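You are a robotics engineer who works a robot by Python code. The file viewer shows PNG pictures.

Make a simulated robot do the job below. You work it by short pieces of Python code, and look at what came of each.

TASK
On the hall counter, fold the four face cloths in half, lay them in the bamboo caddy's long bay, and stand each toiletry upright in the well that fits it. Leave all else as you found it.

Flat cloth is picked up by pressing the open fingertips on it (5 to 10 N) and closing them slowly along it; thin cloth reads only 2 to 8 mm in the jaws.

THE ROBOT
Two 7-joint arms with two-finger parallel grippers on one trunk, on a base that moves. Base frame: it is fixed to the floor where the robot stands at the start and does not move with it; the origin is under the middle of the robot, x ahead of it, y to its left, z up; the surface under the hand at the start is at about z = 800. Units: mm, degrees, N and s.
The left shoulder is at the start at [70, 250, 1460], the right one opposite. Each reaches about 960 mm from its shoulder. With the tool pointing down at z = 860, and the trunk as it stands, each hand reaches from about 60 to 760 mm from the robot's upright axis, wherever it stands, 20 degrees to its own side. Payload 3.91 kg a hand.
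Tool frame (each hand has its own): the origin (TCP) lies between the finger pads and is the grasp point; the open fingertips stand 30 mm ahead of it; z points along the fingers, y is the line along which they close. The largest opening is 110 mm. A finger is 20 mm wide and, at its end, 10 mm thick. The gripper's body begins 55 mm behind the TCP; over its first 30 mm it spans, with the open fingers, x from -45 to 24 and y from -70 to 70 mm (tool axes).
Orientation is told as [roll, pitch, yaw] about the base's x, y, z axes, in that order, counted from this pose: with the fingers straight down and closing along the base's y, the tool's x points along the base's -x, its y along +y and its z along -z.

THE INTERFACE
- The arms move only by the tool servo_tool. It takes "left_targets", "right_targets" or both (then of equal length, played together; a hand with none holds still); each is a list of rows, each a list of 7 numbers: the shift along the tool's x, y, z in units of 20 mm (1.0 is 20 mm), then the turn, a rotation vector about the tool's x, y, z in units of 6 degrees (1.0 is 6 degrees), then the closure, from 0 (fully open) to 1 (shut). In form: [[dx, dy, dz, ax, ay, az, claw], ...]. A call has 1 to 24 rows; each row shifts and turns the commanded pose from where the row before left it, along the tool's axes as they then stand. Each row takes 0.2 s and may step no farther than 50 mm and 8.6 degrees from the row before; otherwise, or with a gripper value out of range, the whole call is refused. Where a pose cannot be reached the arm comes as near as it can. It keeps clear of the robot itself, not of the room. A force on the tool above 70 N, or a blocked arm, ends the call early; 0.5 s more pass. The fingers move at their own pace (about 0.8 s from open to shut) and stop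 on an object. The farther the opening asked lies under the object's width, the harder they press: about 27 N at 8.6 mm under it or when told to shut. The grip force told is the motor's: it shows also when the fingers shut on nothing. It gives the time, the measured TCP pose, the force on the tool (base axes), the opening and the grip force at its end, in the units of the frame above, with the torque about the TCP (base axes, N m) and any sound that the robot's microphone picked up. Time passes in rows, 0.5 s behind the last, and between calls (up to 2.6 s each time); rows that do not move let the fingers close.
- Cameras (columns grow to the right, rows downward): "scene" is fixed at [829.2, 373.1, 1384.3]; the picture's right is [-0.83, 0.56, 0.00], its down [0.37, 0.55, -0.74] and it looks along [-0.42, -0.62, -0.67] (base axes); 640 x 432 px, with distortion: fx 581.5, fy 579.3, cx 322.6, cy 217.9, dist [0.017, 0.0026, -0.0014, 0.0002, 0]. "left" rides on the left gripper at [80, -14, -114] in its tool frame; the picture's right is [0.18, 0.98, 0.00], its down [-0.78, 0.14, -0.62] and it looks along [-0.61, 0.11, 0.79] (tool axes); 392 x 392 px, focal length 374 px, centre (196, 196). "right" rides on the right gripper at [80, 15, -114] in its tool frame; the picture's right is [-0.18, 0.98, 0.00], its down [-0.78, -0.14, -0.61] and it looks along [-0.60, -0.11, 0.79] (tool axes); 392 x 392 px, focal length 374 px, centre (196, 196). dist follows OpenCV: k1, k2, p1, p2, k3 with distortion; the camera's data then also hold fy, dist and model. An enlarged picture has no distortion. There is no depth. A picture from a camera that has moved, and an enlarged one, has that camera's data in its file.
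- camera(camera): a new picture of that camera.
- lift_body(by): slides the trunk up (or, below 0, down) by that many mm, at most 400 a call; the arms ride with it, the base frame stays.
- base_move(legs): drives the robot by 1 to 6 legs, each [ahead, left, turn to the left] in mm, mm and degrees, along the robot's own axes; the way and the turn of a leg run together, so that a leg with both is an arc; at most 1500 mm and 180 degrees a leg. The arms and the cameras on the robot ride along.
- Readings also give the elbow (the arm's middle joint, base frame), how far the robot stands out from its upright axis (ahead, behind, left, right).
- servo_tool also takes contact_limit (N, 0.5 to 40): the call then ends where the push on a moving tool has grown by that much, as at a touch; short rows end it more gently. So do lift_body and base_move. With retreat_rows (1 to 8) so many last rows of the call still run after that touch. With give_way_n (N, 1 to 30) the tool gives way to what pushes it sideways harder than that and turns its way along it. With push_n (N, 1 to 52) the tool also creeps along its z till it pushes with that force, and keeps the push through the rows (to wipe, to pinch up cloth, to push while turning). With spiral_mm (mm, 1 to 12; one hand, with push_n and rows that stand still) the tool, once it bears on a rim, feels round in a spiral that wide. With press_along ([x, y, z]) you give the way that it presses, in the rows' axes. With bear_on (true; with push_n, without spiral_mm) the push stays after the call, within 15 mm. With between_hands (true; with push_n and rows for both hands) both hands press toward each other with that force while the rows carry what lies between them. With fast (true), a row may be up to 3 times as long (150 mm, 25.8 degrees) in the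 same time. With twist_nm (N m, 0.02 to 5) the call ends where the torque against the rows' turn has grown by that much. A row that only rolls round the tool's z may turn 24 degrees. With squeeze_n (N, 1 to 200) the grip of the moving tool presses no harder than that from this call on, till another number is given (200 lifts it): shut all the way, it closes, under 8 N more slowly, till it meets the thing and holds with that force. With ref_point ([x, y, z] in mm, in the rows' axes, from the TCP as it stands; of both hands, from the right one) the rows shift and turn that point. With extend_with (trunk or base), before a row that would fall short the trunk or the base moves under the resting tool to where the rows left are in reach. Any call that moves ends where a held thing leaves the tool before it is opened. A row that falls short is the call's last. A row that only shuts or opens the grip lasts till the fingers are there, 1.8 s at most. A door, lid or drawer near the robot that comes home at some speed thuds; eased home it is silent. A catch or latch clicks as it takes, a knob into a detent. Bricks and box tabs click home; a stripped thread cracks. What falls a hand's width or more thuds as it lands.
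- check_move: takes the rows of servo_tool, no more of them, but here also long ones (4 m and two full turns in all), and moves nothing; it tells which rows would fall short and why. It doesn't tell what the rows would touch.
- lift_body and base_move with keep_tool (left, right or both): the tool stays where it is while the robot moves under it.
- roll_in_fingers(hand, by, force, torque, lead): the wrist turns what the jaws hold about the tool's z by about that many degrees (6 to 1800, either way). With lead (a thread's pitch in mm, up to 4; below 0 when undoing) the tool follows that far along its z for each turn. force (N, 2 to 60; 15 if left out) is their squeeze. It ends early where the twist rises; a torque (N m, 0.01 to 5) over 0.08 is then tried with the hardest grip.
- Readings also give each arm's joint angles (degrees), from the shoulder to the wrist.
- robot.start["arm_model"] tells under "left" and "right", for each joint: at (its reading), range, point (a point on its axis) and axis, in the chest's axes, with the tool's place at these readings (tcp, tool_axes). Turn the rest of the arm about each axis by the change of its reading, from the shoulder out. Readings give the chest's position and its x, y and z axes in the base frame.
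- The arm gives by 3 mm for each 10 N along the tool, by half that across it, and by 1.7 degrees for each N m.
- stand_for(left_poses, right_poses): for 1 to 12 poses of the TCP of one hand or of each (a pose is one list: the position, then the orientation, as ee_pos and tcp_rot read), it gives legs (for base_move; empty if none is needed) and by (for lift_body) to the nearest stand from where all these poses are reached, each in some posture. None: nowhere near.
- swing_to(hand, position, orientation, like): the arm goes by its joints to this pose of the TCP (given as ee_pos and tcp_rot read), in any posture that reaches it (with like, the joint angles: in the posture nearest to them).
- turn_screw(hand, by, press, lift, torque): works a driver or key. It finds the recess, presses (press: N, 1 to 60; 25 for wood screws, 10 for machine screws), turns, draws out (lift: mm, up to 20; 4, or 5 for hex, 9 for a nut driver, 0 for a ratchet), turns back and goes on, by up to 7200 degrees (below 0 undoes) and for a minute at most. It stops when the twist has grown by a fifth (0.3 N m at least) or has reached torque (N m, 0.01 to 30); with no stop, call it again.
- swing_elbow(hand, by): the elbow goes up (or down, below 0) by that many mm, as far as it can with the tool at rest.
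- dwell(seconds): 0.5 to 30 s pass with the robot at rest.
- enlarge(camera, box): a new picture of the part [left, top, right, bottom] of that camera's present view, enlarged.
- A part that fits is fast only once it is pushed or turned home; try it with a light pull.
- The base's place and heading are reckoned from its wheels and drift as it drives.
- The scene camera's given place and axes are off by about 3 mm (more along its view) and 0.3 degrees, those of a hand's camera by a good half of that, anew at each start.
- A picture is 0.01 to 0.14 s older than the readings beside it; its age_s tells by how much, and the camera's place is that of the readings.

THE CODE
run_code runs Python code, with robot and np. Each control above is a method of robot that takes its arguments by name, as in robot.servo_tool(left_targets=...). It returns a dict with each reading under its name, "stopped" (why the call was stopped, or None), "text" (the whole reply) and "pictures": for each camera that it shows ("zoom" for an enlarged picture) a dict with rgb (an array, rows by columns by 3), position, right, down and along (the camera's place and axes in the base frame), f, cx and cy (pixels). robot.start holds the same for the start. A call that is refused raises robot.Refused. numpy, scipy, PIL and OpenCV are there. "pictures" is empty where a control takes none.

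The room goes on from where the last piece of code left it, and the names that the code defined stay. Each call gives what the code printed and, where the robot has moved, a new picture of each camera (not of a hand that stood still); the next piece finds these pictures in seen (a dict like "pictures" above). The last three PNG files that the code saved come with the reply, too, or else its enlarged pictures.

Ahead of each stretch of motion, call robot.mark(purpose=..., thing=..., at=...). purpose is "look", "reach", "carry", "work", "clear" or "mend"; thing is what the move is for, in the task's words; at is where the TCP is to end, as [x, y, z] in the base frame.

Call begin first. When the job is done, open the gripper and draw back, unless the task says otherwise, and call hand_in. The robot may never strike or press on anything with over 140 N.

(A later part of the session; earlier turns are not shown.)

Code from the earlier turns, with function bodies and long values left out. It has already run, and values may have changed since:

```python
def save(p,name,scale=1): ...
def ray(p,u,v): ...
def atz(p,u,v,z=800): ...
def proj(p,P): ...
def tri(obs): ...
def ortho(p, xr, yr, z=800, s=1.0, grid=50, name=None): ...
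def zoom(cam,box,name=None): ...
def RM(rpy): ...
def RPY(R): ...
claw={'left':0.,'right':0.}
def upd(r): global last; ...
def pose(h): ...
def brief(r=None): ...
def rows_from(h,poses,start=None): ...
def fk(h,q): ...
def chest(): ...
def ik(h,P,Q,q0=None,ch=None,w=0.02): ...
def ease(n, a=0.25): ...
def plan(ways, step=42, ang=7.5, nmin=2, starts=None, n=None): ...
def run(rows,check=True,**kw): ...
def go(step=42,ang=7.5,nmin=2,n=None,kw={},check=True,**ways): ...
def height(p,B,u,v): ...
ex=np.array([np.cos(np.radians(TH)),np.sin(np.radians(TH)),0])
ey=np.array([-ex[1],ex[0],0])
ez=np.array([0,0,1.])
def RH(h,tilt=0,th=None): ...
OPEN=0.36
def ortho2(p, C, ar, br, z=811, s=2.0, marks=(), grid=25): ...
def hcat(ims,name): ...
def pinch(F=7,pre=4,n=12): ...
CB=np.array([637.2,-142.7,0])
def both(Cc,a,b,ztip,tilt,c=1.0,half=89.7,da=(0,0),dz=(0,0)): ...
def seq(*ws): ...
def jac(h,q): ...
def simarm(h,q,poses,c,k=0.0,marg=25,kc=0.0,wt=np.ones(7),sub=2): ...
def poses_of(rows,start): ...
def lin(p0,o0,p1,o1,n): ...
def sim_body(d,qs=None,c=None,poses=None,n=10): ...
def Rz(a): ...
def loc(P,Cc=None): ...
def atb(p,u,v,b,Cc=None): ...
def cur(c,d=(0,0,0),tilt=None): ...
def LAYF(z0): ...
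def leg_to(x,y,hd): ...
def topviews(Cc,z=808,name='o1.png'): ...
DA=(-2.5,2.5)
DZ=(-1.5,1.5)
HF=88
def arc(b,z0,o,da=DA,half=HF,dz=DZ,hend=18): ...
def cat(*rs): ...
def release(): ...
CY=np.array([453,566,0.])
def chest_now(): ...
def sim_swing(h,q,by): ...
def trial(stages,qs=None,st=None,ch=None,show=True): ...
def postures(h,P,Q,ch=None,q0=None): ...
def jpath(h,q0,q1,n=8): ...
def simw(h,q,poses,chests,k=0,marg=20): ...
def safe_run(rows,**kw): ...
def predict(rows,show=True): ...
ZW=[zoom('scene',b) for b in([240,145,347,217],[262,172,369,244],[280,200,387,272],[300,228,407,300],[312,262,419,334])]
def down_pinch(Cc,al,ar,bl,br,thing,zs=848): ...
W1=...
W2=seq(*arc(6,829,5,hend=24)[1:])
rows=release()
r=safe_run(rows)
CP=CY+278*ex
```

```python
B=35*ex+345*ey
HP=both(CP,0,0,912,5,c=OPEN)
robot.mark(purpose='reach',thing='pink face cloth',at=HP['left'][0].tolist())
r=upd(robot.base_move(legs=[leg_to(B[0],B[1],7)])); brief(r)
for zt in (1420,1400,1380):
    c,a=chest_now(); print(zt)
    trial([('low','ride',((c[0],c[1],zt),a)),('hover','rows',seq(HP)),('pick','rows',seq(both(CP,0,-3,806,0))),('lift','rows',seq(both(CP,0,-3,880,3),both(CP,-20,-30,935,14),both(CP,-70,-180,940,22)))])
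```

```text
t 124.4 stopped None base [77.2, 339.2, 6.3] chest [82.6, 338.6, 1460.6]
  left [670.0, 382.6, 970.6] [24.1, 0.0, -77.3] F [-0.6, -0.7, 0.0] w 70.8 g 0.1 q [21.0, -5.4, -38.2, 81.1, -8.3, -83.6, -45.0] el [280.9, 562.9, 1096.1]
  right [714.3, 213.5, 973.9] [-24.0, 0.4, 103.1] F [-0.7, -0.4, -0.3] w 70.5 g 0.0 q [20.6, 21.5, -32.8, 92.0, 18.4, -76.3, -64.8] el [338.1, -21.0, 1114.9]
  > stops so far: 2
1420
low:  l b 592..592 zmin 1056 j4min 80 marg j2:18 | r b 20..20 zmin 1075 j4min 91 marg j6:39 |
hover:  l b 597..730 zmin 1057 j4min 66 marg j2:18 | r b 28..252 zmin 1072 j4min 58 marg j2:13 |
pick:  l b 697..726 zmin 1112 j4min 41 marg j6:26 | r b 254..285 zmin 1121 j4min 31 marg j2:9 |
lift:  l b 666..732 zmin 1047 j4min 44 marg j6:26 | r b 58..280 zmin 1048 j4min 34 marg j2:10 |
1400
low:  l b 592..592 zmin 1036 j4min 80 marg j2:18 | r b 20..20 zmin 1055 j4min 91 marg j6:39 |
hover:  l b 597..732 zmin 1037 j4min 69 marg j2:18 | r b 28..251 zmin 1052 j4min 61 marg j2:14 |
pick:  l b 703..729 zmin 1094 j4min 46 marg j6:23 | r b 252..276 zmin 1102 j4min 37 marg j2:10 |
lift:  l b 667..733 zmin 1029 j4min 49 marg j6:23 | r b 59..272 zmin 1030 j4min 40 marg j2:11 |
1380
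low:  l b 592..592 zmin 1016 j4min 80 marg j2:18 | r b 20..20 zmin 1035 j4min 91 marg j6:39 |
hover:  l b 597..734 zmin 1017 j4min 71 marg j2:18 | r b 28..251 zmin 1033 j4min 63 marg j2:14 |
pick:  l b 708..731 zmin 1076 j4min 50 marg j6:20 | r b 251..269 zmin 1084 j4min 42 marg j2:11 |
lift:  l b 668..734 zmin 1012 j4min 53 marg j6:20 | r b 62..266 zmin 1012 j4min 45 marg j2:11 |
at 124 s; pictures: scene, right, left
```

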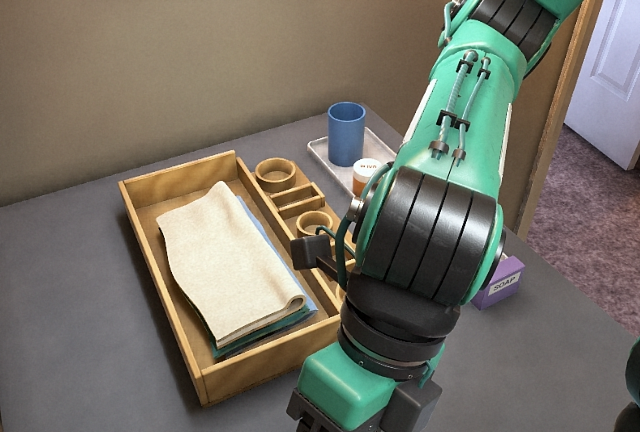

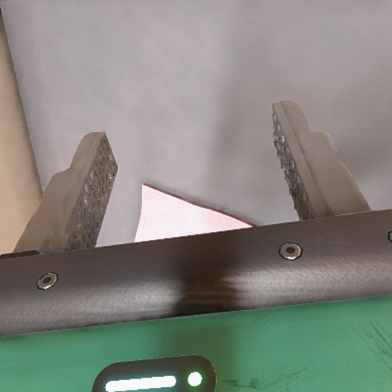

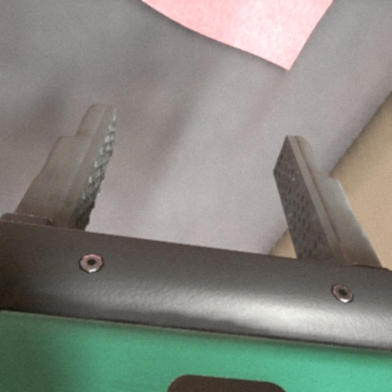

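```python
HP=both(CP,2,-8,915,3,c=OPEN,half=89)
r=upd(robot.lift_body(by=-55)); brief(r)
if not r['stopped']:
    r=safe_run(plan(seq(HP),step=36)); brief(r)
    topviews(CP)
```

```text
t 125.7 stopped None base [77.1, 339.0, 6.3] chest [82.3, 337.8, 1406.2]
  left [670.0, 382.1, 916.0] [24.1, 0.0, -77.3] F [-0.6, -0.7, -0.2] w 70.8 g 0.0 q [20.9, -5.4, -38.1, 81.1, -8.3, -83.5, -45.0] el [280.8, 563.0, 1041.1]
  right [714.4, 212.7, 919.4] [-24.1, 0.3, 103.0] F [-0.5, 0.0, -0.3] w 70.5 g 0.1 q [20.6, 21.5, -32.7, 92.0, 18.4, -76.2, -64.8] el [338.0, -20.7, 1060.1]
  > stops so far: 2
left n 9 elbow end [ 367.  685. 1104.] b 598 723 min z 1043 q end [ 37.  10. -26.  66.  23. -95. -85.] margins [ 88.  18. 110.  63. 141.  20.  87.]
right n 9 elbow end [ 426.  199. 1111.] b 30 248 min z 1059 q end [ 39.  -9. -35.  60.  13. -95. -42.] margins [ 88.  14. 111.  54. 146.  20. 108.]
t 128.5 stopped None base [77.1, 339.0, 6.3] chest [83.3, 340.2, 1406.1]
  left [738.9, 614.5, 944.3] [3.2, -0.1, -96.5] F [0.0, 0.1, -0.2] w 70.8 g 0.0 q [37.1, 11.0, -26.2, 67.8, 23.6, -94.8, -83.5] el [363.1, 690.0, 1103.0]
  right [718.0, 437.5, 943.7] [-3.2, 0.2, 83.2] F [0.1, 0.0, -0.1] w 70.5 g 0.0 q [38.5, -8.4, -35.5, 61.2, 13.0, -95.2, -41.7] el [424.1, 195.8, 1107.9]
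  > left joints allow a turn about the tool's z of: [100.0, -180.0]
  > right joints allow a turn about the tool's z of: [40.0, -150.0]
  > stops so far: 2
at 129 s; pictures: scene, right, left, o1.png
```

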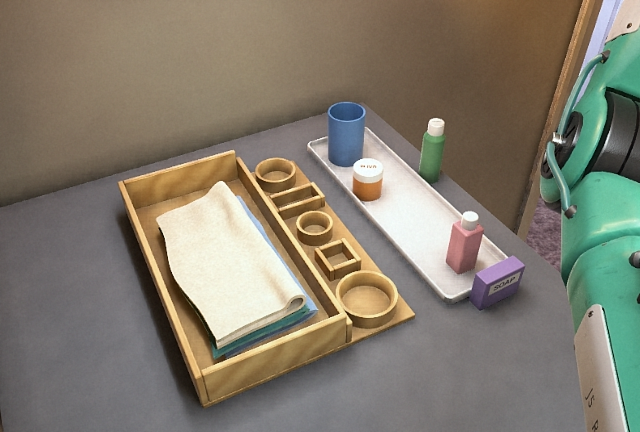

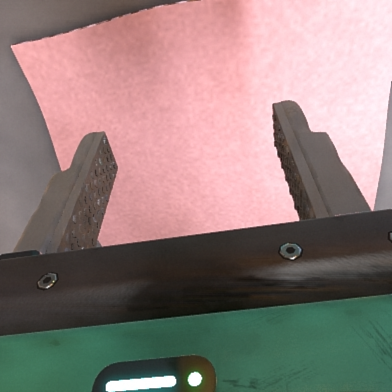

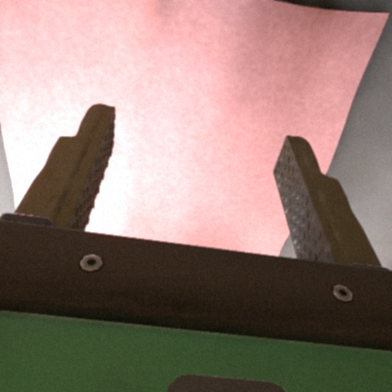

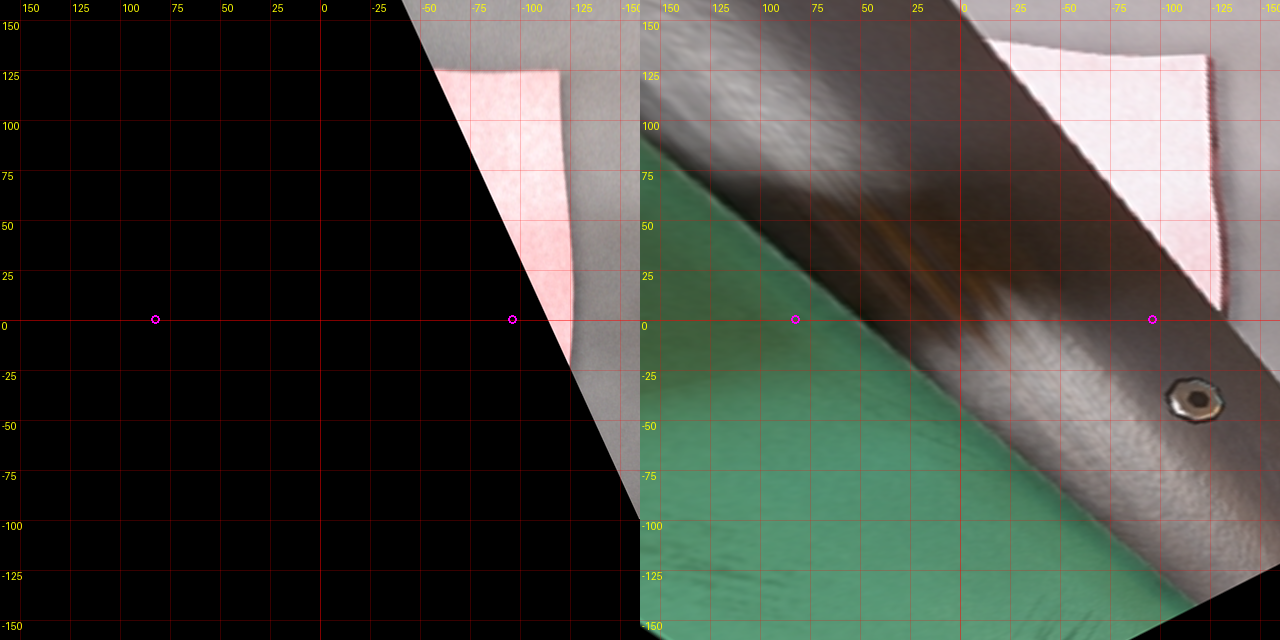

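```python
topviews(CP)
```

```text
at 129 s; pictures: o1.png
```

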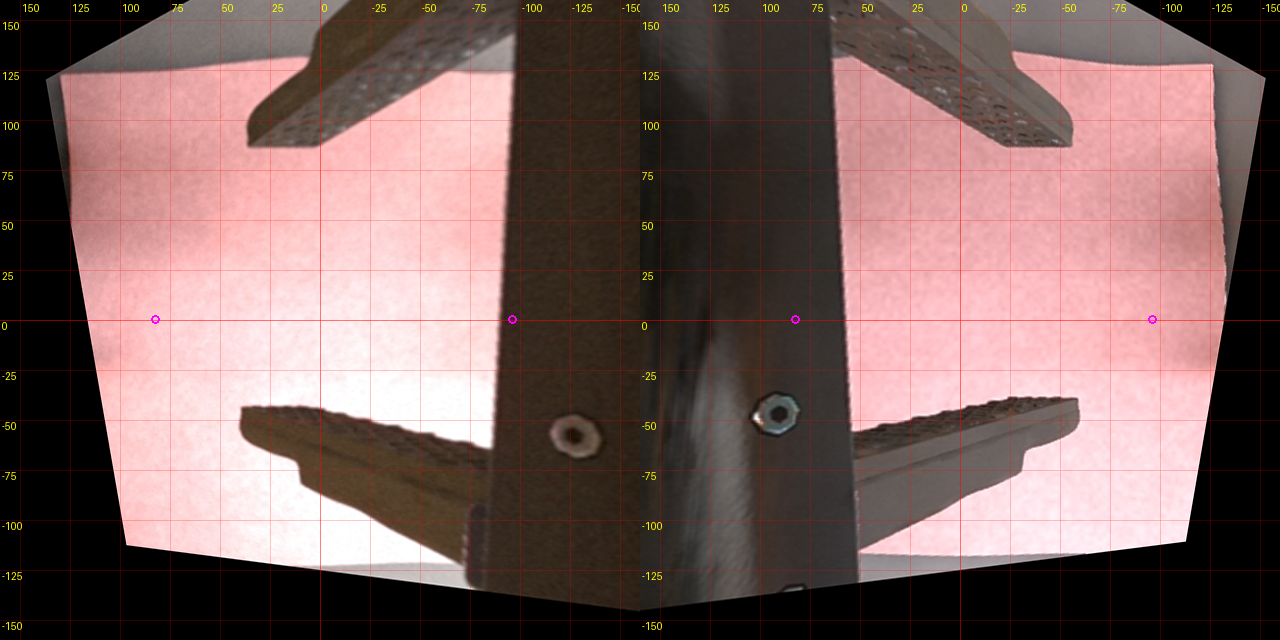

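```python
r=down_pinch(CP,0.5,4.5,84,-91,'pink face cloth')
```

```text
left n 5 elbow end [ 379.  666. 1108.] b 706 726 min z 1103 q end [ 39.   7. -28.  48.  23. -82. -88.] margins [103.  30. 119.  46. 141.  22.  84.]
right n 5 elbow end [ 435.  227. 1128.] b 250 277 min z 1110 q end [ 42. -13. -35.  37.  15. -79. -46.] margins [105.  10. 112.  35. 149.  22. 126.]
t 130.0 stopped None base [77.1, 339.0, 6.3] chest [83.2, 340.3, 1406.1]
  left [739.2, 615.6, 848.1] [-0.1, 0.0, -97.3] F [-0.1, 0.3, 0.0] w 70.8 g 0.0 q [38.5, 7.6, -28.4, 49.5, 22.9, -82.7, -87.7] el [374.1, 667.1, 1105.9]
  right [722.3, 442.5, 847.7] [0.0, 0.1, 83.2] F [-0.2, 0.0, 0.1] w 70.5 g 0.1 q [41.1, -12.2, -34.8, 39.1, 14.2, -79.8, -45.2] el [431.1, 223.0, 1124.9]
  > left joints allow a turn about the tool's z of: [90.0, -270.0]
  > right joints allow a turn about the tool's z of: [50.0, -130.0]
  > stops so far: 2
STOPPED stopped in row 4 (right hand): the force on the tool changed by as much as was asked; the commanded pose now lies on the row's line, as far along as the tool got
t 131.4 stopped stopped in row 4 (right hand): the force on the tool changed by as much as was asked; the commanded pose now lies on the row's line, as far along as the tool got base [77.1, 339.0, 6.3] chest [83.2, 340.1, 1406.1]
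  left [739.3, 615.6, 838.5] [-0.1, 0.0, -97.3] F [0.0, 0.3, -0.2] w 70.8 g 0.1 q [38.7, 7.2, -28.5, 47.5, 22.8, -81.0, -88.1] el [376.0, 663.9, 1106.9]
  right [722.8, 442.6, 839.1] [0.0, 0.2, 83.1] F [0.5, -0.9, 1.3] w 70.5 g 0.0 q [41.7, -12.8, -34.8, 36.3, 14.2, -77.9, -45.4] el [432.2, 227.1, 1128.1]
  > left joints allow a turn about the tool's z of: [90.0, -280.0]
  > right joints allow a turn about the tool's z of: [60.0, -130.0]
  > stops so far: 2
  > stopped in row 4 (right hand): the force on the tool changed by as much as was asked; the commanded pose now lies on the row's line, as far along as the tool got
t 134.9 stopped None base [77.1, 339.0, 6.3] chest [81.5, 339.6, 1406.1]
  left [740.6, 615.4, 835.2] [0.2, 0.0, -97.3] F [0.7, -0.5, 6.5] w 7.5 g 21.0 q [39.2, 6.8, -28.5, 45.8, 22.8, -79.8, -88.5] el [378.9, 661.8, 1109.0]
  right [721.9, 444.0, 838.7] [0.4, -0.2, 83.2] F [-3.2, 0.3, 7.1] w 7.2 g 22.5 q [42.1, -13.1, -34.4, 35.1, 14.6, -77.4, -45.9] el [434.0, 228.9, 1130.0]
  > left joints allow a turn about the tool's z of: [90.0, -280.0]
  > right joints allow a turn about the tool's z of: [60.0, -130.0]
  > stops so far: 2
at 135 s; pictures: scene, right, left
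```

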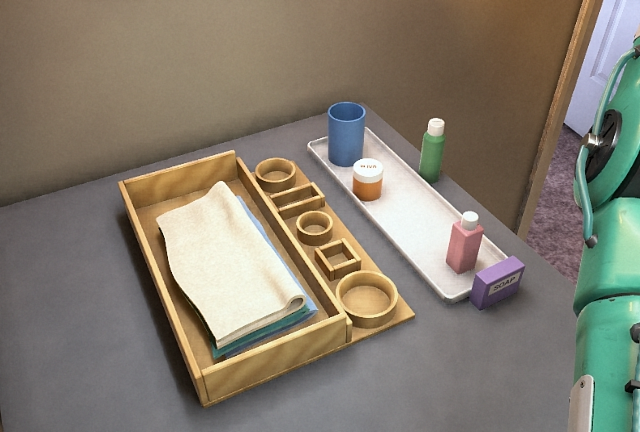

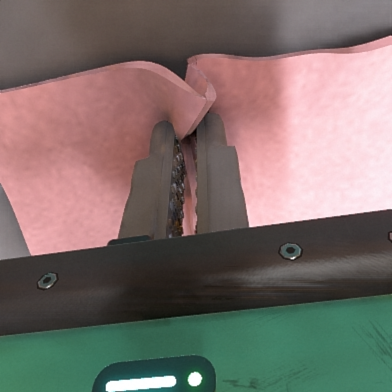

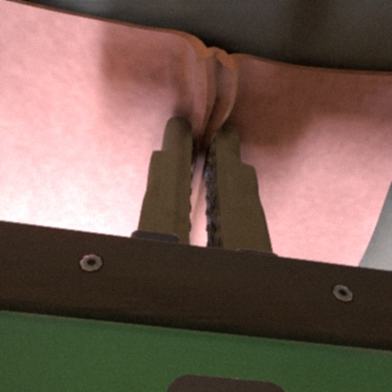

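```python
HF=85.5
robot.mark(purpose='carry',thing='pink face cloth',at=both(CB,80,5,955,25)['left'][0].tolist())
r=upd(robot.lift_body(by=55)); brief(r)
if not r['stopped']:
    da=(-1.5,1.5);dz=(-1.7,1.7)
    W=seq(both(CP,-5,-10,925,6,da=da,dz=dz,half=HF),both(CP,-30,-70,985,16,da=da,dz=dz,half=HF),both(CP,-45,-160,1000,21,da=da,dz=dz,half=HF))
    r=safe_run(plan(W,step=28)); brief(r)
    if not r['stopped']:
        c,a=chest_now()
        trial([('back','ride',((22,132,1460),-13.3)),('lay','rows',LAYF(840))])
        r=upd(robot.base_move(legs=[leg_to(17,136,-13.8)])); brief(r)
        print([loc(pose(h)[0]+30*pose(h)[1][:,2]) for h in('left','right')])
```

```text
t 136.2 stopped None base [77.1, 339.0, 6.3] chest [84.4, 340.4, 1461.2]
  left [740.0, 616.1, 885.4] [-0.1, 0.0, -97.3] F [0.1, -0.4, -0.4] w 7.5 g 20.9 q [38.9, 6.8, -28.6, 45.7, 22.8, -79.7, -88.5] el [377.1, 662.1, 1162.9]
  right [723.8, 443.3, 889.2] [0.2, -0.2, 83.2] F [0.3, 0.7, -0.3] w 7.2 g 22.4 q [42.0, -13.0, -34.6, 34.9, 14.6, -76.8, -45.9] el [433.0, 228.9, 1184.8]
  > stops so far: 2
left n 12 elbow end [ 286.  648. 1100.] b 677 728 min z 1100 q end [ 22.   6. -34.  94.  10. -90. -68.] margins [ 88.  29. 113.  45. 141.  25.  84.]
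right n 12 elbow end [ 336.   45. 1098.] b 85 277 min z 1098 q end [ 20.  12. -38. 102.   6. -97. -39.] margins [ 86.  10. 107.  35. 150.  17. 127.]
t 139.8 stopped None base [77.1, 339.0, 6.3] chest [82.5, 339.1, 1461.0]
  left [663.3, 464.8, 1027.6] [20.9, 0.0, -96.6] F [-0.4, -0.6, -0.5] w 7.2 g 20.6 q [22.8, 6.6, -34.4, 95.0, 10.5, -90.4, -67.3] el [284.0, 648.0, 1100.1]
  right [644.6, 295.5, 1031.6] [-20.9, 0.2, 83.4] F [-0.3, 0.0, -0.6] w 6.9 g 21.5 q [20.5, 12.1, -37.9, 102.5, 5.8, -98.0, -39.0] el [335.2, 43.2, 1097.8]
  > left joints allow a turn about the tool's z of: [180.0, -60.0]
  > right joints allow a turn about the tool's z of: [80.0, -200.0]
  > stops so far: 2
back:  l b 389..655 zmin 1100 j4min 94 marg j6:25 | r b -211..58 zmin 1098 j4min 102 marg j6:17 |
lay:  l b 260..383 zmin 1101 j4min 51 marg j2:12 | r b -281..-214 zmin 1101 j4min 65 marg j6:18 |
t 142.2 stopped None base [15.3, 139.9, -13.3] chest [23.0, 136.6, 1460.7]
  left [612.1, 57.4, 1027.3] [21.0, 0.0, -116.4] F [-0.7, -0.4, -0.7] w 7.2 g 20.4 q [22.7, 6.6, -34.4, 95.0, 10.3, -90.2, -67.2] el [317.0, 358.9, 1100.0]
  right [536.8, -96.2, 1031.7] [-20.9, 0.0, 63.3] F [-0.4, -0.2, -0.7] w 6.9 g 20.9 q [20.4, 12.2, -37.7, 102.6, 5.8, -97.9, -38.9] el [159.2, -227.0, 1098.1]
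  > stops so far: 2
[array([-38.5, 192.1, 999.3]), array([ -95.1,   30.6, 1003.7])]
at 142 s; pictures: scene, right, left
```

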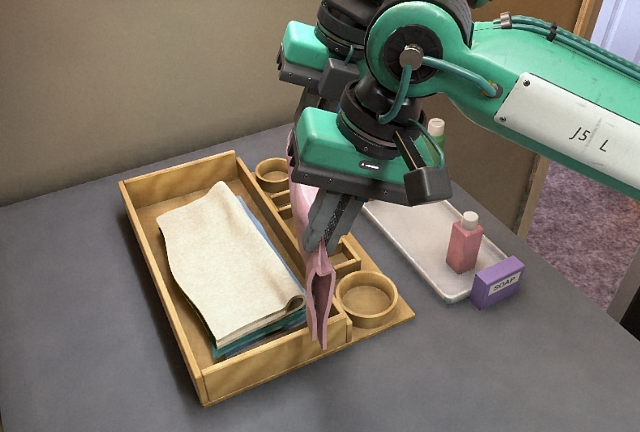

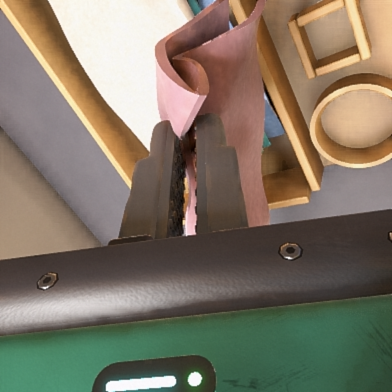

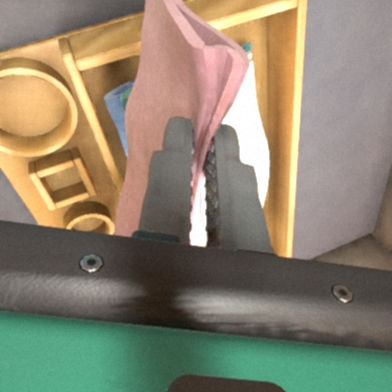

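```python
mk=[pose(h)[0]+30*pose(h)[1][:,2] for h in('left','right')]
hcat([ortho2(seen['left'],CB,(-190,130),(0,220),z=864,marks=mk,s=2.2),ortho2(seen['right'],CB,(-190,130),(0,220),z=864,marks=mk,s=2.2)],'o2.png')
z=zoom('scene',[195,275,335,370],'o1.png')
```

```text
at 143 s; pictures: o2.png, o1.png
```

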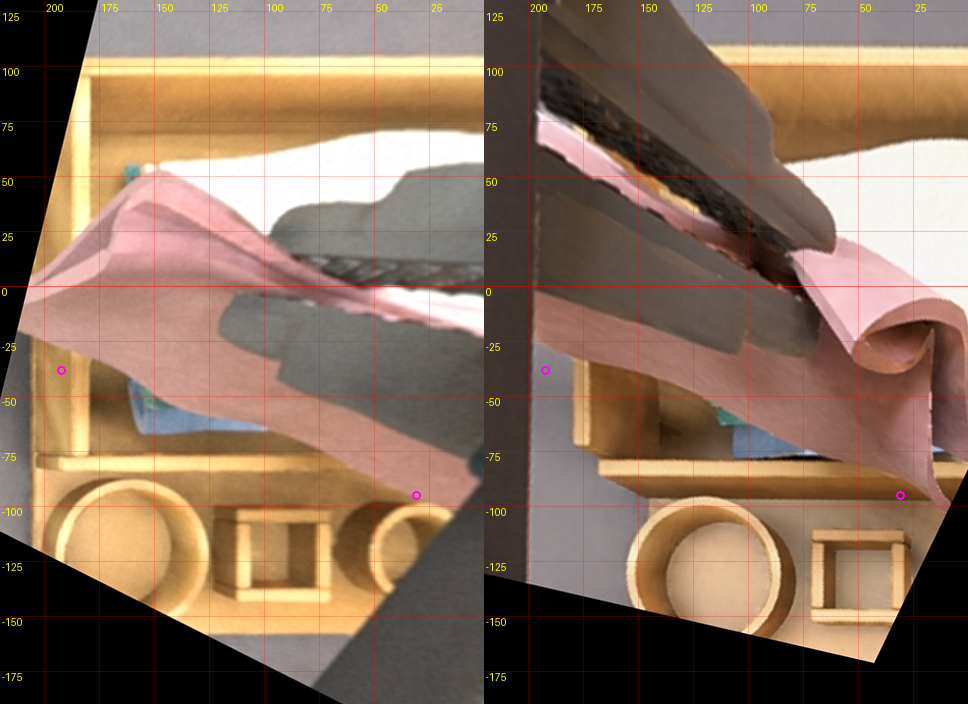

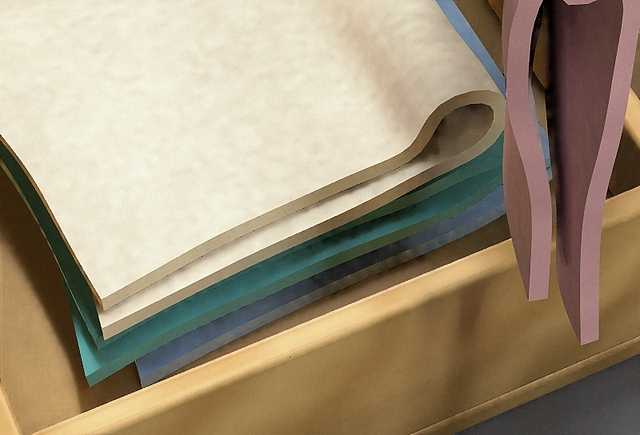

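```python
for nm,uv,b in (('yellow fold',(505,118),130),('yellow loop top',(475,92),125),('yellow hem top',(102,298),124),('yellow hem bottom',(103,338),134),('green hem',(90,386),134),('blue hem',(143,385),134),('blue fold',(548,160),130)):
    print(nm,loc(atb(z,*uv,b)))
```

```text
yellow fold [-57.3 130.  853.4]
yellow loop top [-51.3 125.  861.6]
yellow hem top [ 52.3 124.  837.7]
yellow hem bottom [ 55.9 134.  835.7]
green hem [ 61.4 134.  819. ]
blue hem [ 48.3 134.  810.7]
blue fold [-69.5 130.  829.5]
at 143 s; pictures: none, as the robot has not moved
```

```python
def arc4(b,z0,o):
    pts=[(66,101,25),(45,97,26),(25,89,27),(5,76,28),(-12,56,30),(-23,38,31),(-27,29,32)]
    return [both(CB,a+o,b,z0+h,t,da=DA,half=HF,dz=DZ) for a,h,t in pts]
W1=seq(both(CB,20,40,998,23,da=DA,half=HF,dz=DZ),both(CB,63,8,975,25,da=DA,half=HF,dz=DZ),both(CB,69,7,954,25,da=DA,half=HF,dz=DZ))
W2=seq(*arc4(7,838,1))
robot.mark(purpose='carry',thing='pink face cloth',at=W2['left'][-1][0].tolist())
r=safe_run(plan(W1,step=28)); brief(r)
if not r['stopped']:
    r=safe_run(plan(W2,step=13)); brief(r)
z=zoom('scene',[110,140,390,420],'o1.png')
```

```text
left n 10 elbow end [ 369.  223. 1160.] b 265 388 min z 1101 q end [ 37. -11. -34.  55.  -4. -73. -47.] margins [ 89.  12. 112.  50. 154.  25. 106.]
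right n 10 elbow end [ 240. -274. 1157.] b -254 -211 min z 1101 q end [ 36.  16. -34.  68.  23. -69. -72.] margins [ 87.  36. 110.  43. 140.  18. 100.]
t 145.8 stopped None base [15.4, 140.1, -13.3] chest [24.5, 135.8, 1460.9]
  left [702.1, -56.0, 980.6] [25.0, 0.0, -97.0] F [-0.7, -0.6, -0.4] w 7.2 g 20.4 q [36.7, -10.0, -35.0, 57.1, -3.7, -73.9, -46.8] el [367.2, 229.0, 1157.0]
  right [686.5, -227.3, 982.6] [-24.9, 0.0, 83.0] F [-0.4, 0.1, -0.4] w 6.9 g 21.4 q [35.7, 16.5, -35.0, 69.4, 23.4, -69.1, -70.6] el [237.0, -276.0, 1156.9]
  > left joints allow a turn about the tool's z of: [160.0, -20.0]
  > right joints allow a turn about the tool's z of: [160.0, -120.0]
  > stops so far: 2
left n 14 elbow end [ 289.  264. 1100.] b 266 297 min z 1100 q end [ 22.  -7. -42.  64. -16. -65. -35.] margins [ 88.  13. 105.  52. 148.  42. 125.]
right n 14 elbow end [ 132. -286. 1110.] b -270 -244 min z 1110 q end [ 19.  21. -35.  80.  14. -55. -64.] margins [ 85.  39. 112.  64. 141.  47. 101.]
t 149.1 stopped None base [15.4, 140.1, -13.3] chest [23.0, 135.8, 1460.6]
  left [603.6, -46.0, 891.2] [32.1, 0.0, -96.6] F [-0.7, -0.4, -0.2] w 7.2 g 20.4 q [21.8, -7.1, -42.6, 65.1, -16.4, -65.6, -35.0] el [286.1, 267.0, 1099.3]
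  right [588.2, -216.6, 894.0] [-31.9, 0.1, 83.5] F [-0.5, 0.1, -0.2] w 6.9 g 21.7 q [18.4, 21.5, -34.9, 80.3, 14.4, -55.3, -64.5] el [128.2, -283.9, 1109.0]
  > left joints allow a turn about the tool's z of: [200.0, 0.0]
  > right joints allow a turn about the tool's z of: [120.0, -200.0]
  > stops so far: 2
at 149 s; pictures: scene, right, left, o1.png
```

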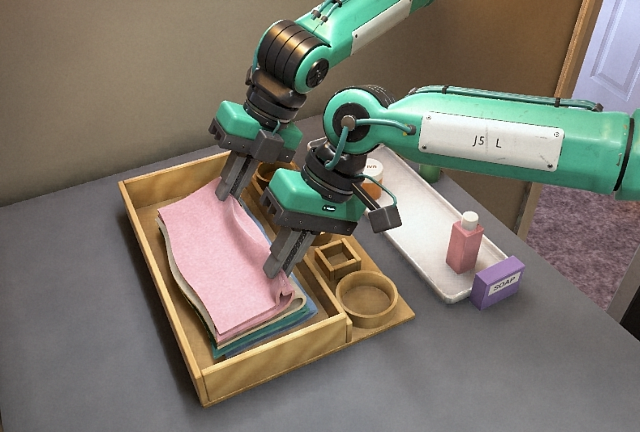

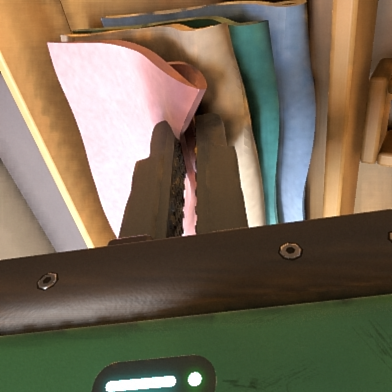

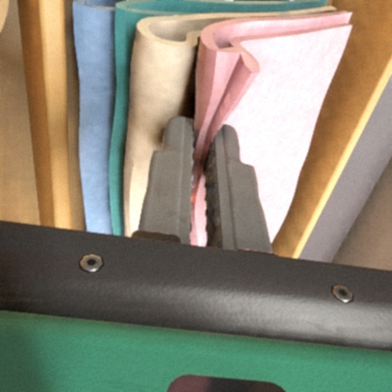

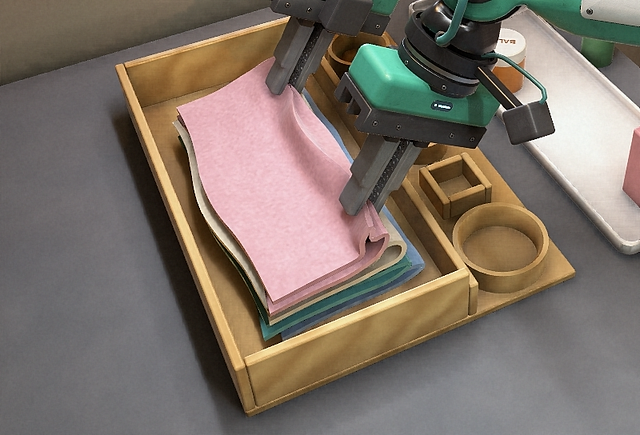

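```python
def release():
    ws=[cur(0.88,(-1,0,0)),cur(0.80,(-3,0,1)),cur(0.77,(-7,0,6)),cur(0.76,(-12,0,14)),cur(0.75,(-18,0,28)),cur(0.70,(-23,4,48)),cur(0.55,(-24,14,68),28),cur(OPEN,(-22,30,80),24)]
    return {h:rows_from(h,[w[h] for w in ws]) for h in('left','right')}
rows=release()
robot.mark(purpose='clear',thing='pink face cloth',at=poses_of(rows['left'],pose('left'))[-1][0].tolist())
r=safe_run(rows); brief(r)
z=zoom('scene',[110,140,390,420],'o1.png')
```

```text
left n 8 elbow end [ 289.  286. 1095.] b 297 318 min z 1091 q end [ 21.  -4. -38.  82.  -7. -84. -45.] margins [ 85.  16. 104.  62. 148.  31. 127.]
right n 8 elbow end [ 146. -291. 1117.] b -285 -268 min z 1109 q end [ 21.  22. -35.  92.  19. -76. -63.] margins [ 82.  44. 112.  52. 145.  39. 107.]
t 152.3 stopped None base [15.4, 140.1, -13.3] chest [23.1, 136.1, 1460.6]
  left [589.6, -14.1, 971.8] [24.0, 0.0, -96.7] F [-0.8, -0.5, -0.2] w 70.5 g 0.1 q [20.7, -4.3, -38.5, 82.5, -7.6, -84.3, -44.5] el [286.1, 288.0, 1094.1]
  right [574.7, -184.9, 975.2] [-24.3, -0.1, 83.4] F [-0.4, -0.1, -0.4] w 70.2 g 0.1 q [21.5, 22.2, -35.2, 92.5, 19.0, -75.9, -62.5] el [144.0, -293.0, 1118.0]
  > left joints allow a turn about the tool's z of: [200.0, -10.0]
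  > right joints allow a turn about the tool's z of: [120.0, -180.0]
  > stops so far: 2
at 152 s; pictures: scene, right, left, o1.png
```

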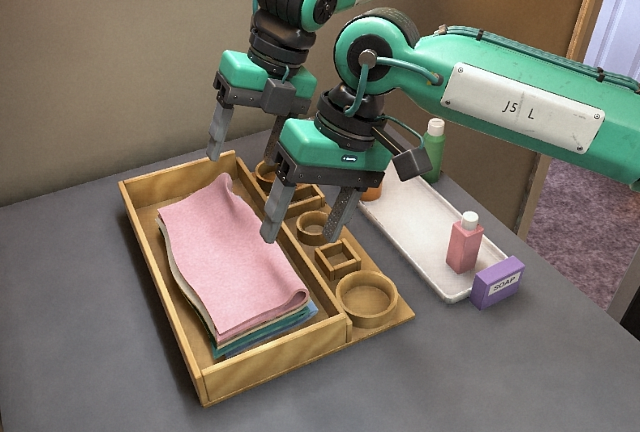

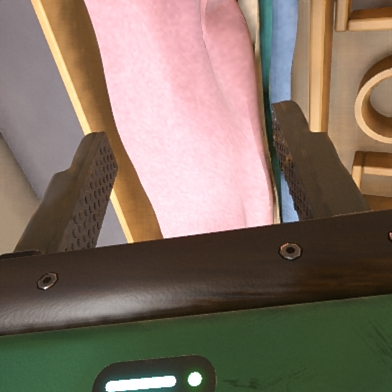

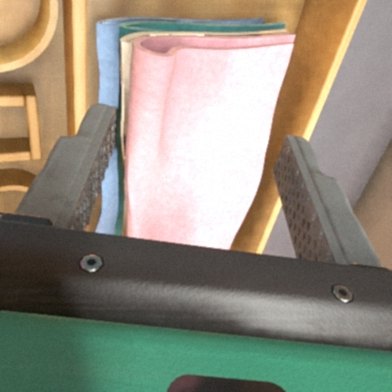

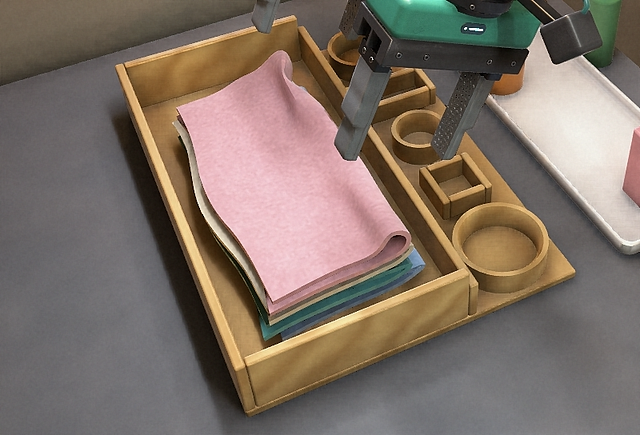

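```python
za1=zoom('scene',[170,150,290,231],'o1.png'); za2=zoom('right',[120,0,300,180],'o2.png'); za3=zoom('scene',[195,265,335,360],'o3.png')
```

```text
at 152 s; pictures: o1.png, o2.png, o3.png
```

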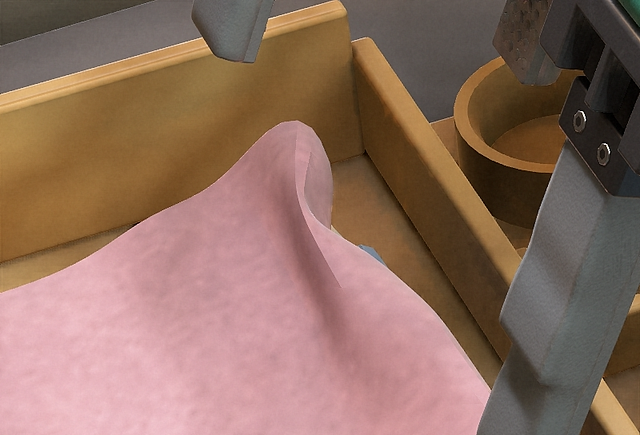

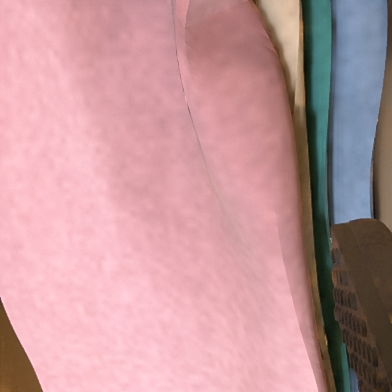

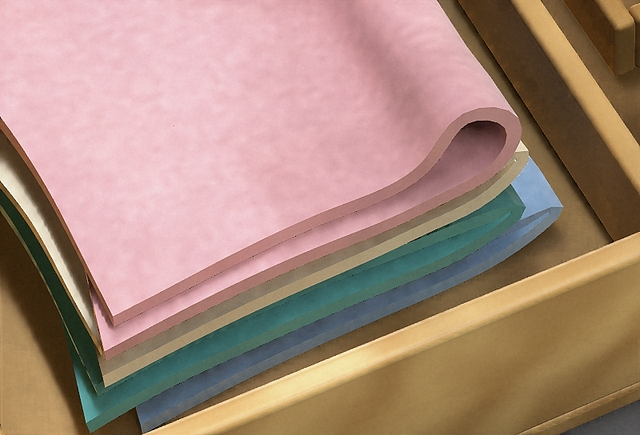

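```python
for b in(-112,-120,-128): print(loc(atb(za1,297,122,b)),loc(atb(za1,332,205,b)),loc(atb(za1,215,180,b)))
print('left end loop top',loc(atb(za3,487,108,127)),'fold',loc(atb(za3,521,135,130)),'flat',loc(atb(za3,400,178,126)),'hem',loc(atb(za3,113,315,126)))
mk=[pose(h)[0]+30*pose(h)[1][:,2] for h in('left','right')]
hcat([ortho2(seen['right'],CB,(-170,130),(-160,60),z=862,marks=mk,s=2.2),ortho2(z,CB,(-170,130),(-200,60),z=862,marks=mk,s=2.2)],'o2.png')
```

```text
[ -50.4 -112.   881.8] [ -56.9 -112.   851.1] [ -26.1 -112.   871. ]
[ -52.6 -120.   875.6] [ -59.2 -120.   844.5] [ -28.  -120.   864.7]
[ -54.8 -128.   869.4] [ -61.5 -128.   837.9] [ -29.9 -128.   858.3]
left end loop top [-54.1 127.  873.8] fold [-62.  130.  862.2] flat [-29.6 126.  858.8] hem [ 48.6 126.  849.6]
at 152 s; pictures: o2.png
```

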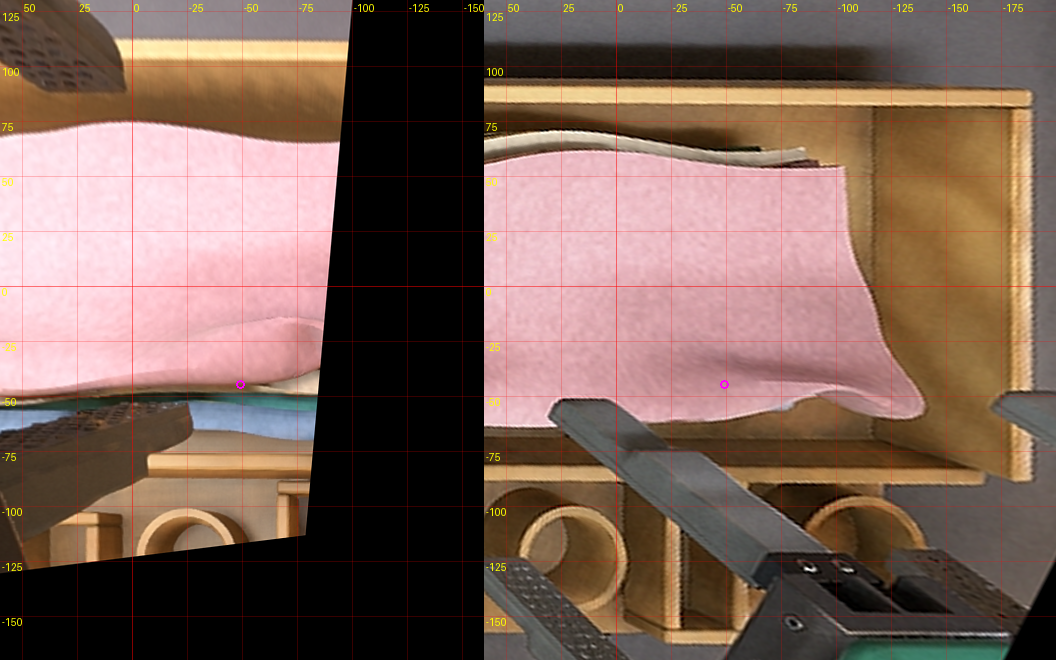

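```python
def tipR(a,b,z,tilt,c):
    R=RH('right',tilt); t=CB+a*ex+b*ey+z*ez; return (t-30*R[:,2],R,c)
W1=dict(right=[tipR(5,-92,905,24,0.85),tipR(10,-100,865,24,0.95)])
W2=dict(right=[tipR(-10,-100,863,24,0.95),tipR(-30,-100,864,24,0.95),tipR(-38,-97,875,24,0.95),tipR(-45,-60,930,22,0.8)])
r1=plan(W1,step=25); claw_=dict(claw); claw['right']=0.95
r2=plan(W2,step=14,starts={'right':W1['right'][-1][:2]}); claw.update(claw_)
robot.mark(purpose='work',thing='pink face cloth',at=W2['right'][1][0].tolist())
r=safe_run(cat(r1,r2)); brief(r)
za1=zoom('scene',[150,150,330,272],'o1.png')
```

```text
right n 17 elbow end [ 149. -293. 1119.] b -280 -258 min z 1118 q end [ 22.  22. -35.  89.  21. -75. -64.] margins [ 87.  42. 112.  55. 141.  40. 101.]
t 156.8 stopped None base [15.4, 140.1, -13.3] chest [23.2, 136.1, 1460.6]
  left [589.8, -14.0, 971.8] [24.0, 0.0, -96.7] F [-0.6, -0.3, -0.2] w 70.5 g 0.0 q [20.7, -4.3, -38.5, 82.5, -7.6, -84.3, -44.5] el [286.1, 288.0, 1094.1]
  right [573.1, -194.9, 957.9] [-22.1, -0.1, 83.0] F [-0.2, 0.0, -0.5] w 22.5 g 0.1 q [21.3, 21.7, -34.2, 89.6, 19.9, -75.6, -64.2] el [144.0, -290.0, 1116.0]
  > right joints allow a turn about the tool's z of: [130.0, -180.0]
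  > stops so far: 2
at 157 s; pictures: scene, right, o1.png
```

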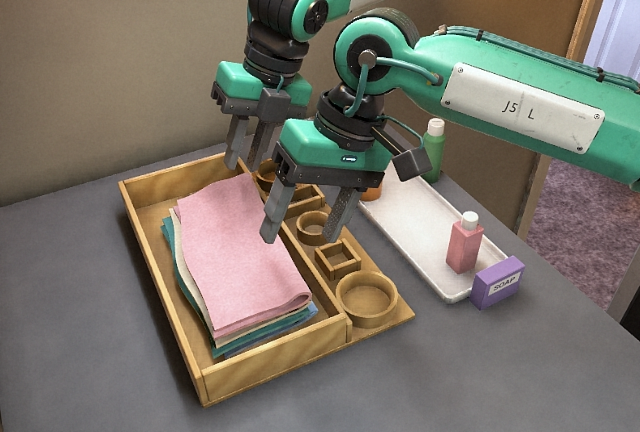

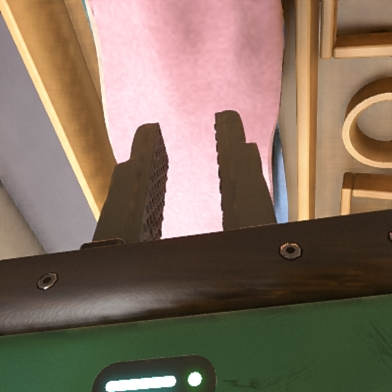

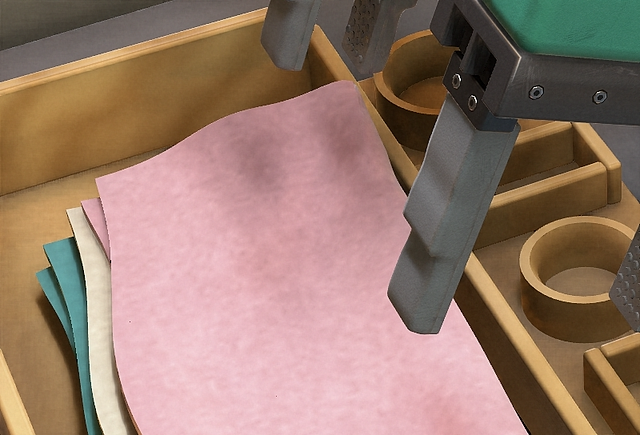

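```python
for nm,uv,zz in (('pink top corner',(97,180),848),('pink low corner',(83,203),843),('yellow',(68,210),837),('green top',(44,246),828),('green low',(36,273),822),('pink fold',(360,92),862)):
    print(nm,loc(atz(za1,*uv,zz)))
mk=[pose(h)[0]+30*pose(h)[1][:,2] for h in('left','right')]
hcat([ortho2(seen['right'],CB,(-170,130),(-160,60),z=852,marks=mk,s=2.2),ortho2(seen['scene'],CB,(-170,130),(-200,200),z=852,marks=mk,s=2.2)],'o2.png')
```

```text
pink top corner [  21.8 -125.5  848. ]
pink low corner [  30.  -120.3  843. ]
yellow [  35.6 -126.1  837. ]
green top [  48.9 -119.8  828. ]
green low [  55.4 -112.4  822. ]
pink fold [ -88.2 -113.2  862. ]
at 157 s; pictures: o2.png
```

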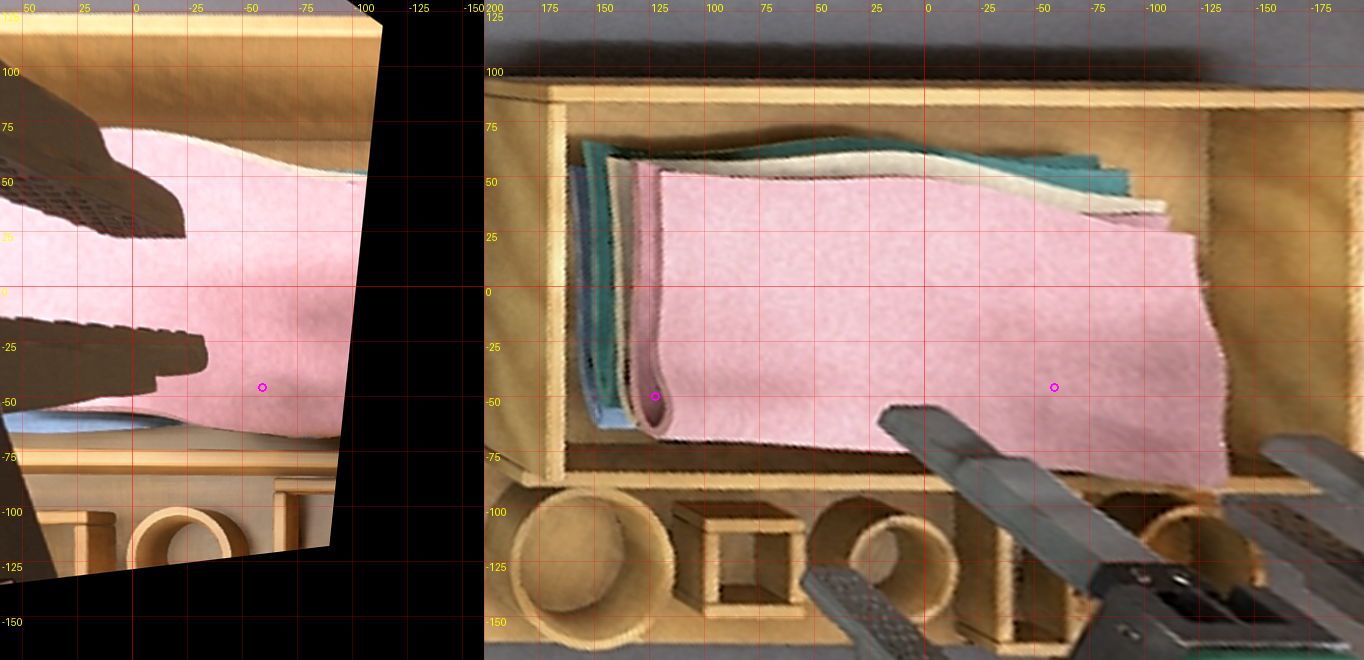

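```python
W1=dict(right=[tipR(-38,-92,895,22,0.92),tipR(-36,-98,861,22,0.95)])
W2=dict(right=[tipR(-26,-98,859,22,0.95),tipR(-16,-98,858,22,0.95),tipR(-15,-97,875,22,0.95),tipR(-35,-60,935,22,0.7)])
r1=plan(W1,step=22); claw_=dict(claw); claw['right']=0.95
r2=plan(W2,step=12,starts={'right':W1['right'][-1][:2]}); claw.update(claw_)
robot.mark(purpose='mend',thing='pink face cloth',at=W2['right'][1][0].tolist())
r=safe_run(cat(r1,r2)); brief(r)
za1=zoom('scene',[110,140,390,420],'o1.png')
Rr=robot.camera(camera='right')['pictures']['right']
hcat([ortho2(Rr,CB,(-170,130),(-160,60),z=852,s=2.2),ortho2(za1,CB,(-170,130),(-200,200),z=852,s=2.2)],'o2.png')
```

```text
right n 17 elbow end [ 157. -289. 1120.] b -278 -262 min z 1117 q end [ 23.  21. -34.  87.  21. -76. -65.] margins [ 87.  43. 113.  57. 142.  39. 101.]
t 160.5 stopped None base [15.4, 140.1, -13.3] chest [23.3, 136.2, 1460.6]
  left [589.8, -13.9, 971.8] [24.0, 0.0, -96.7] F [-0.6, -0.2, -0.3] w 70.5 g 0.1 q [20.7, -4.3, -38.5, 82.5, -7.6, -84.3, -44.5] el [286.1, 288.0, 1094.1]
  right [584.1, -196.6, 962.7] [-21.7, 0.0, 83.0] F [-0.3, 0.0, -0.5] w 32.1 g 0.0 q [23.3, 21.5, -35.0, 88.0, 21.0, -76.0, -64.3] el [156.0, -292.0, 1122.1]
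  > right joints allow a turn about the tool's z of: [130.0, -170.0]
  > stops so far: 2
at 161 s; pictures: scene, right, o1.png, o2.png
```

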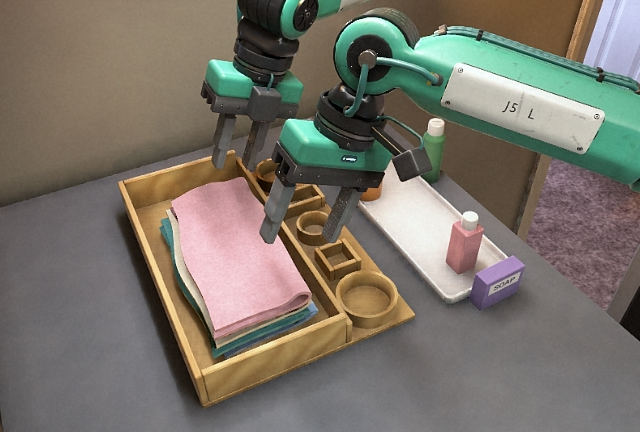

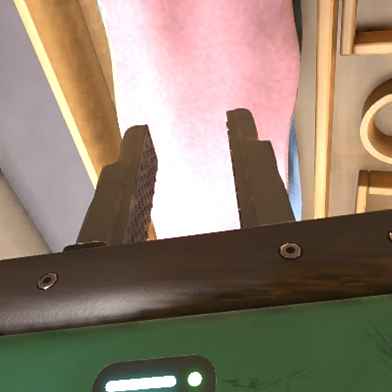

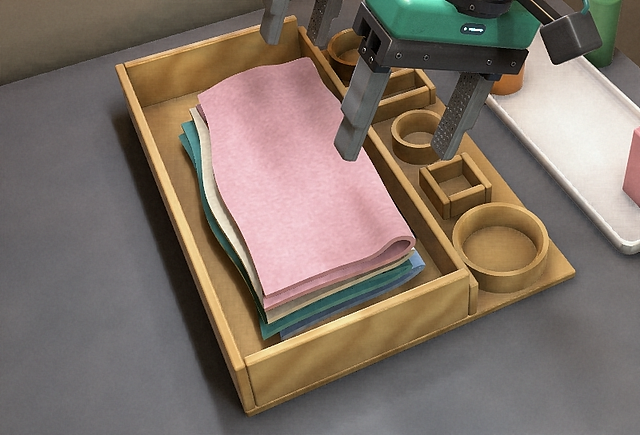

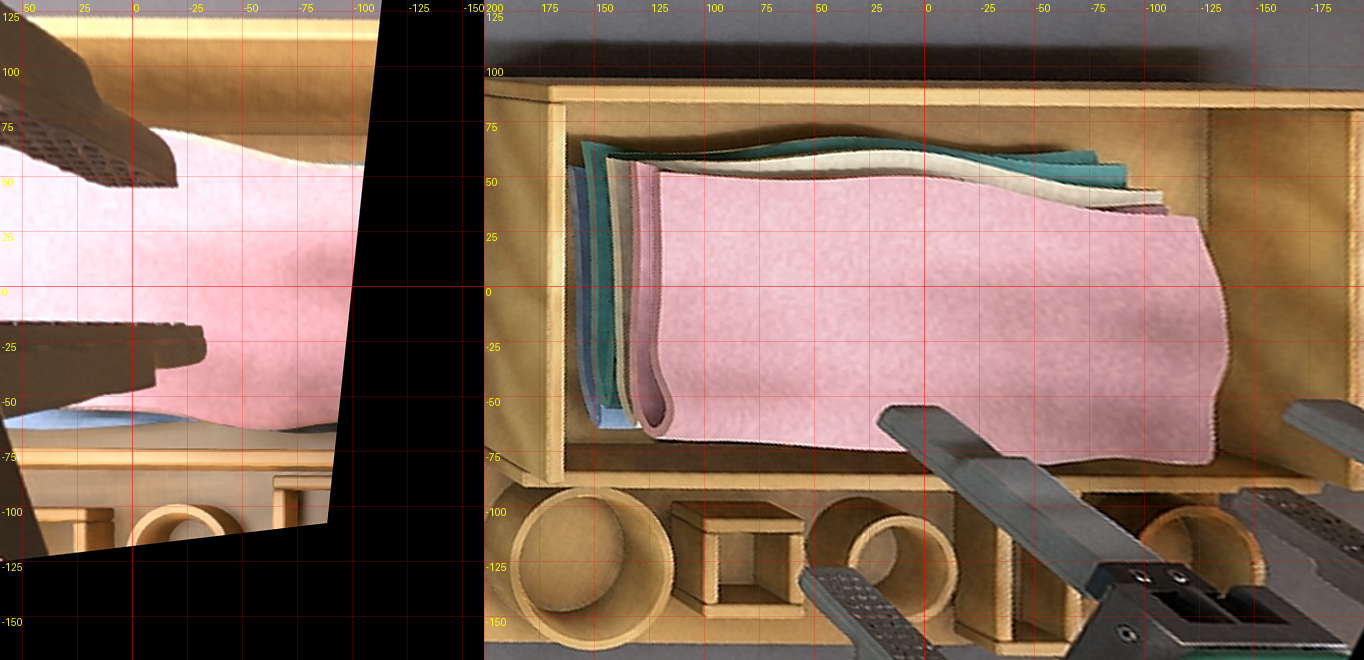

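```python
save(ZW[0],'o1.png');save(ZW[2],'o2.png');save(ZW[4],'o3.png')
```

```text
at 161 s; pictures: o1.png, o2.png, o3.png
```

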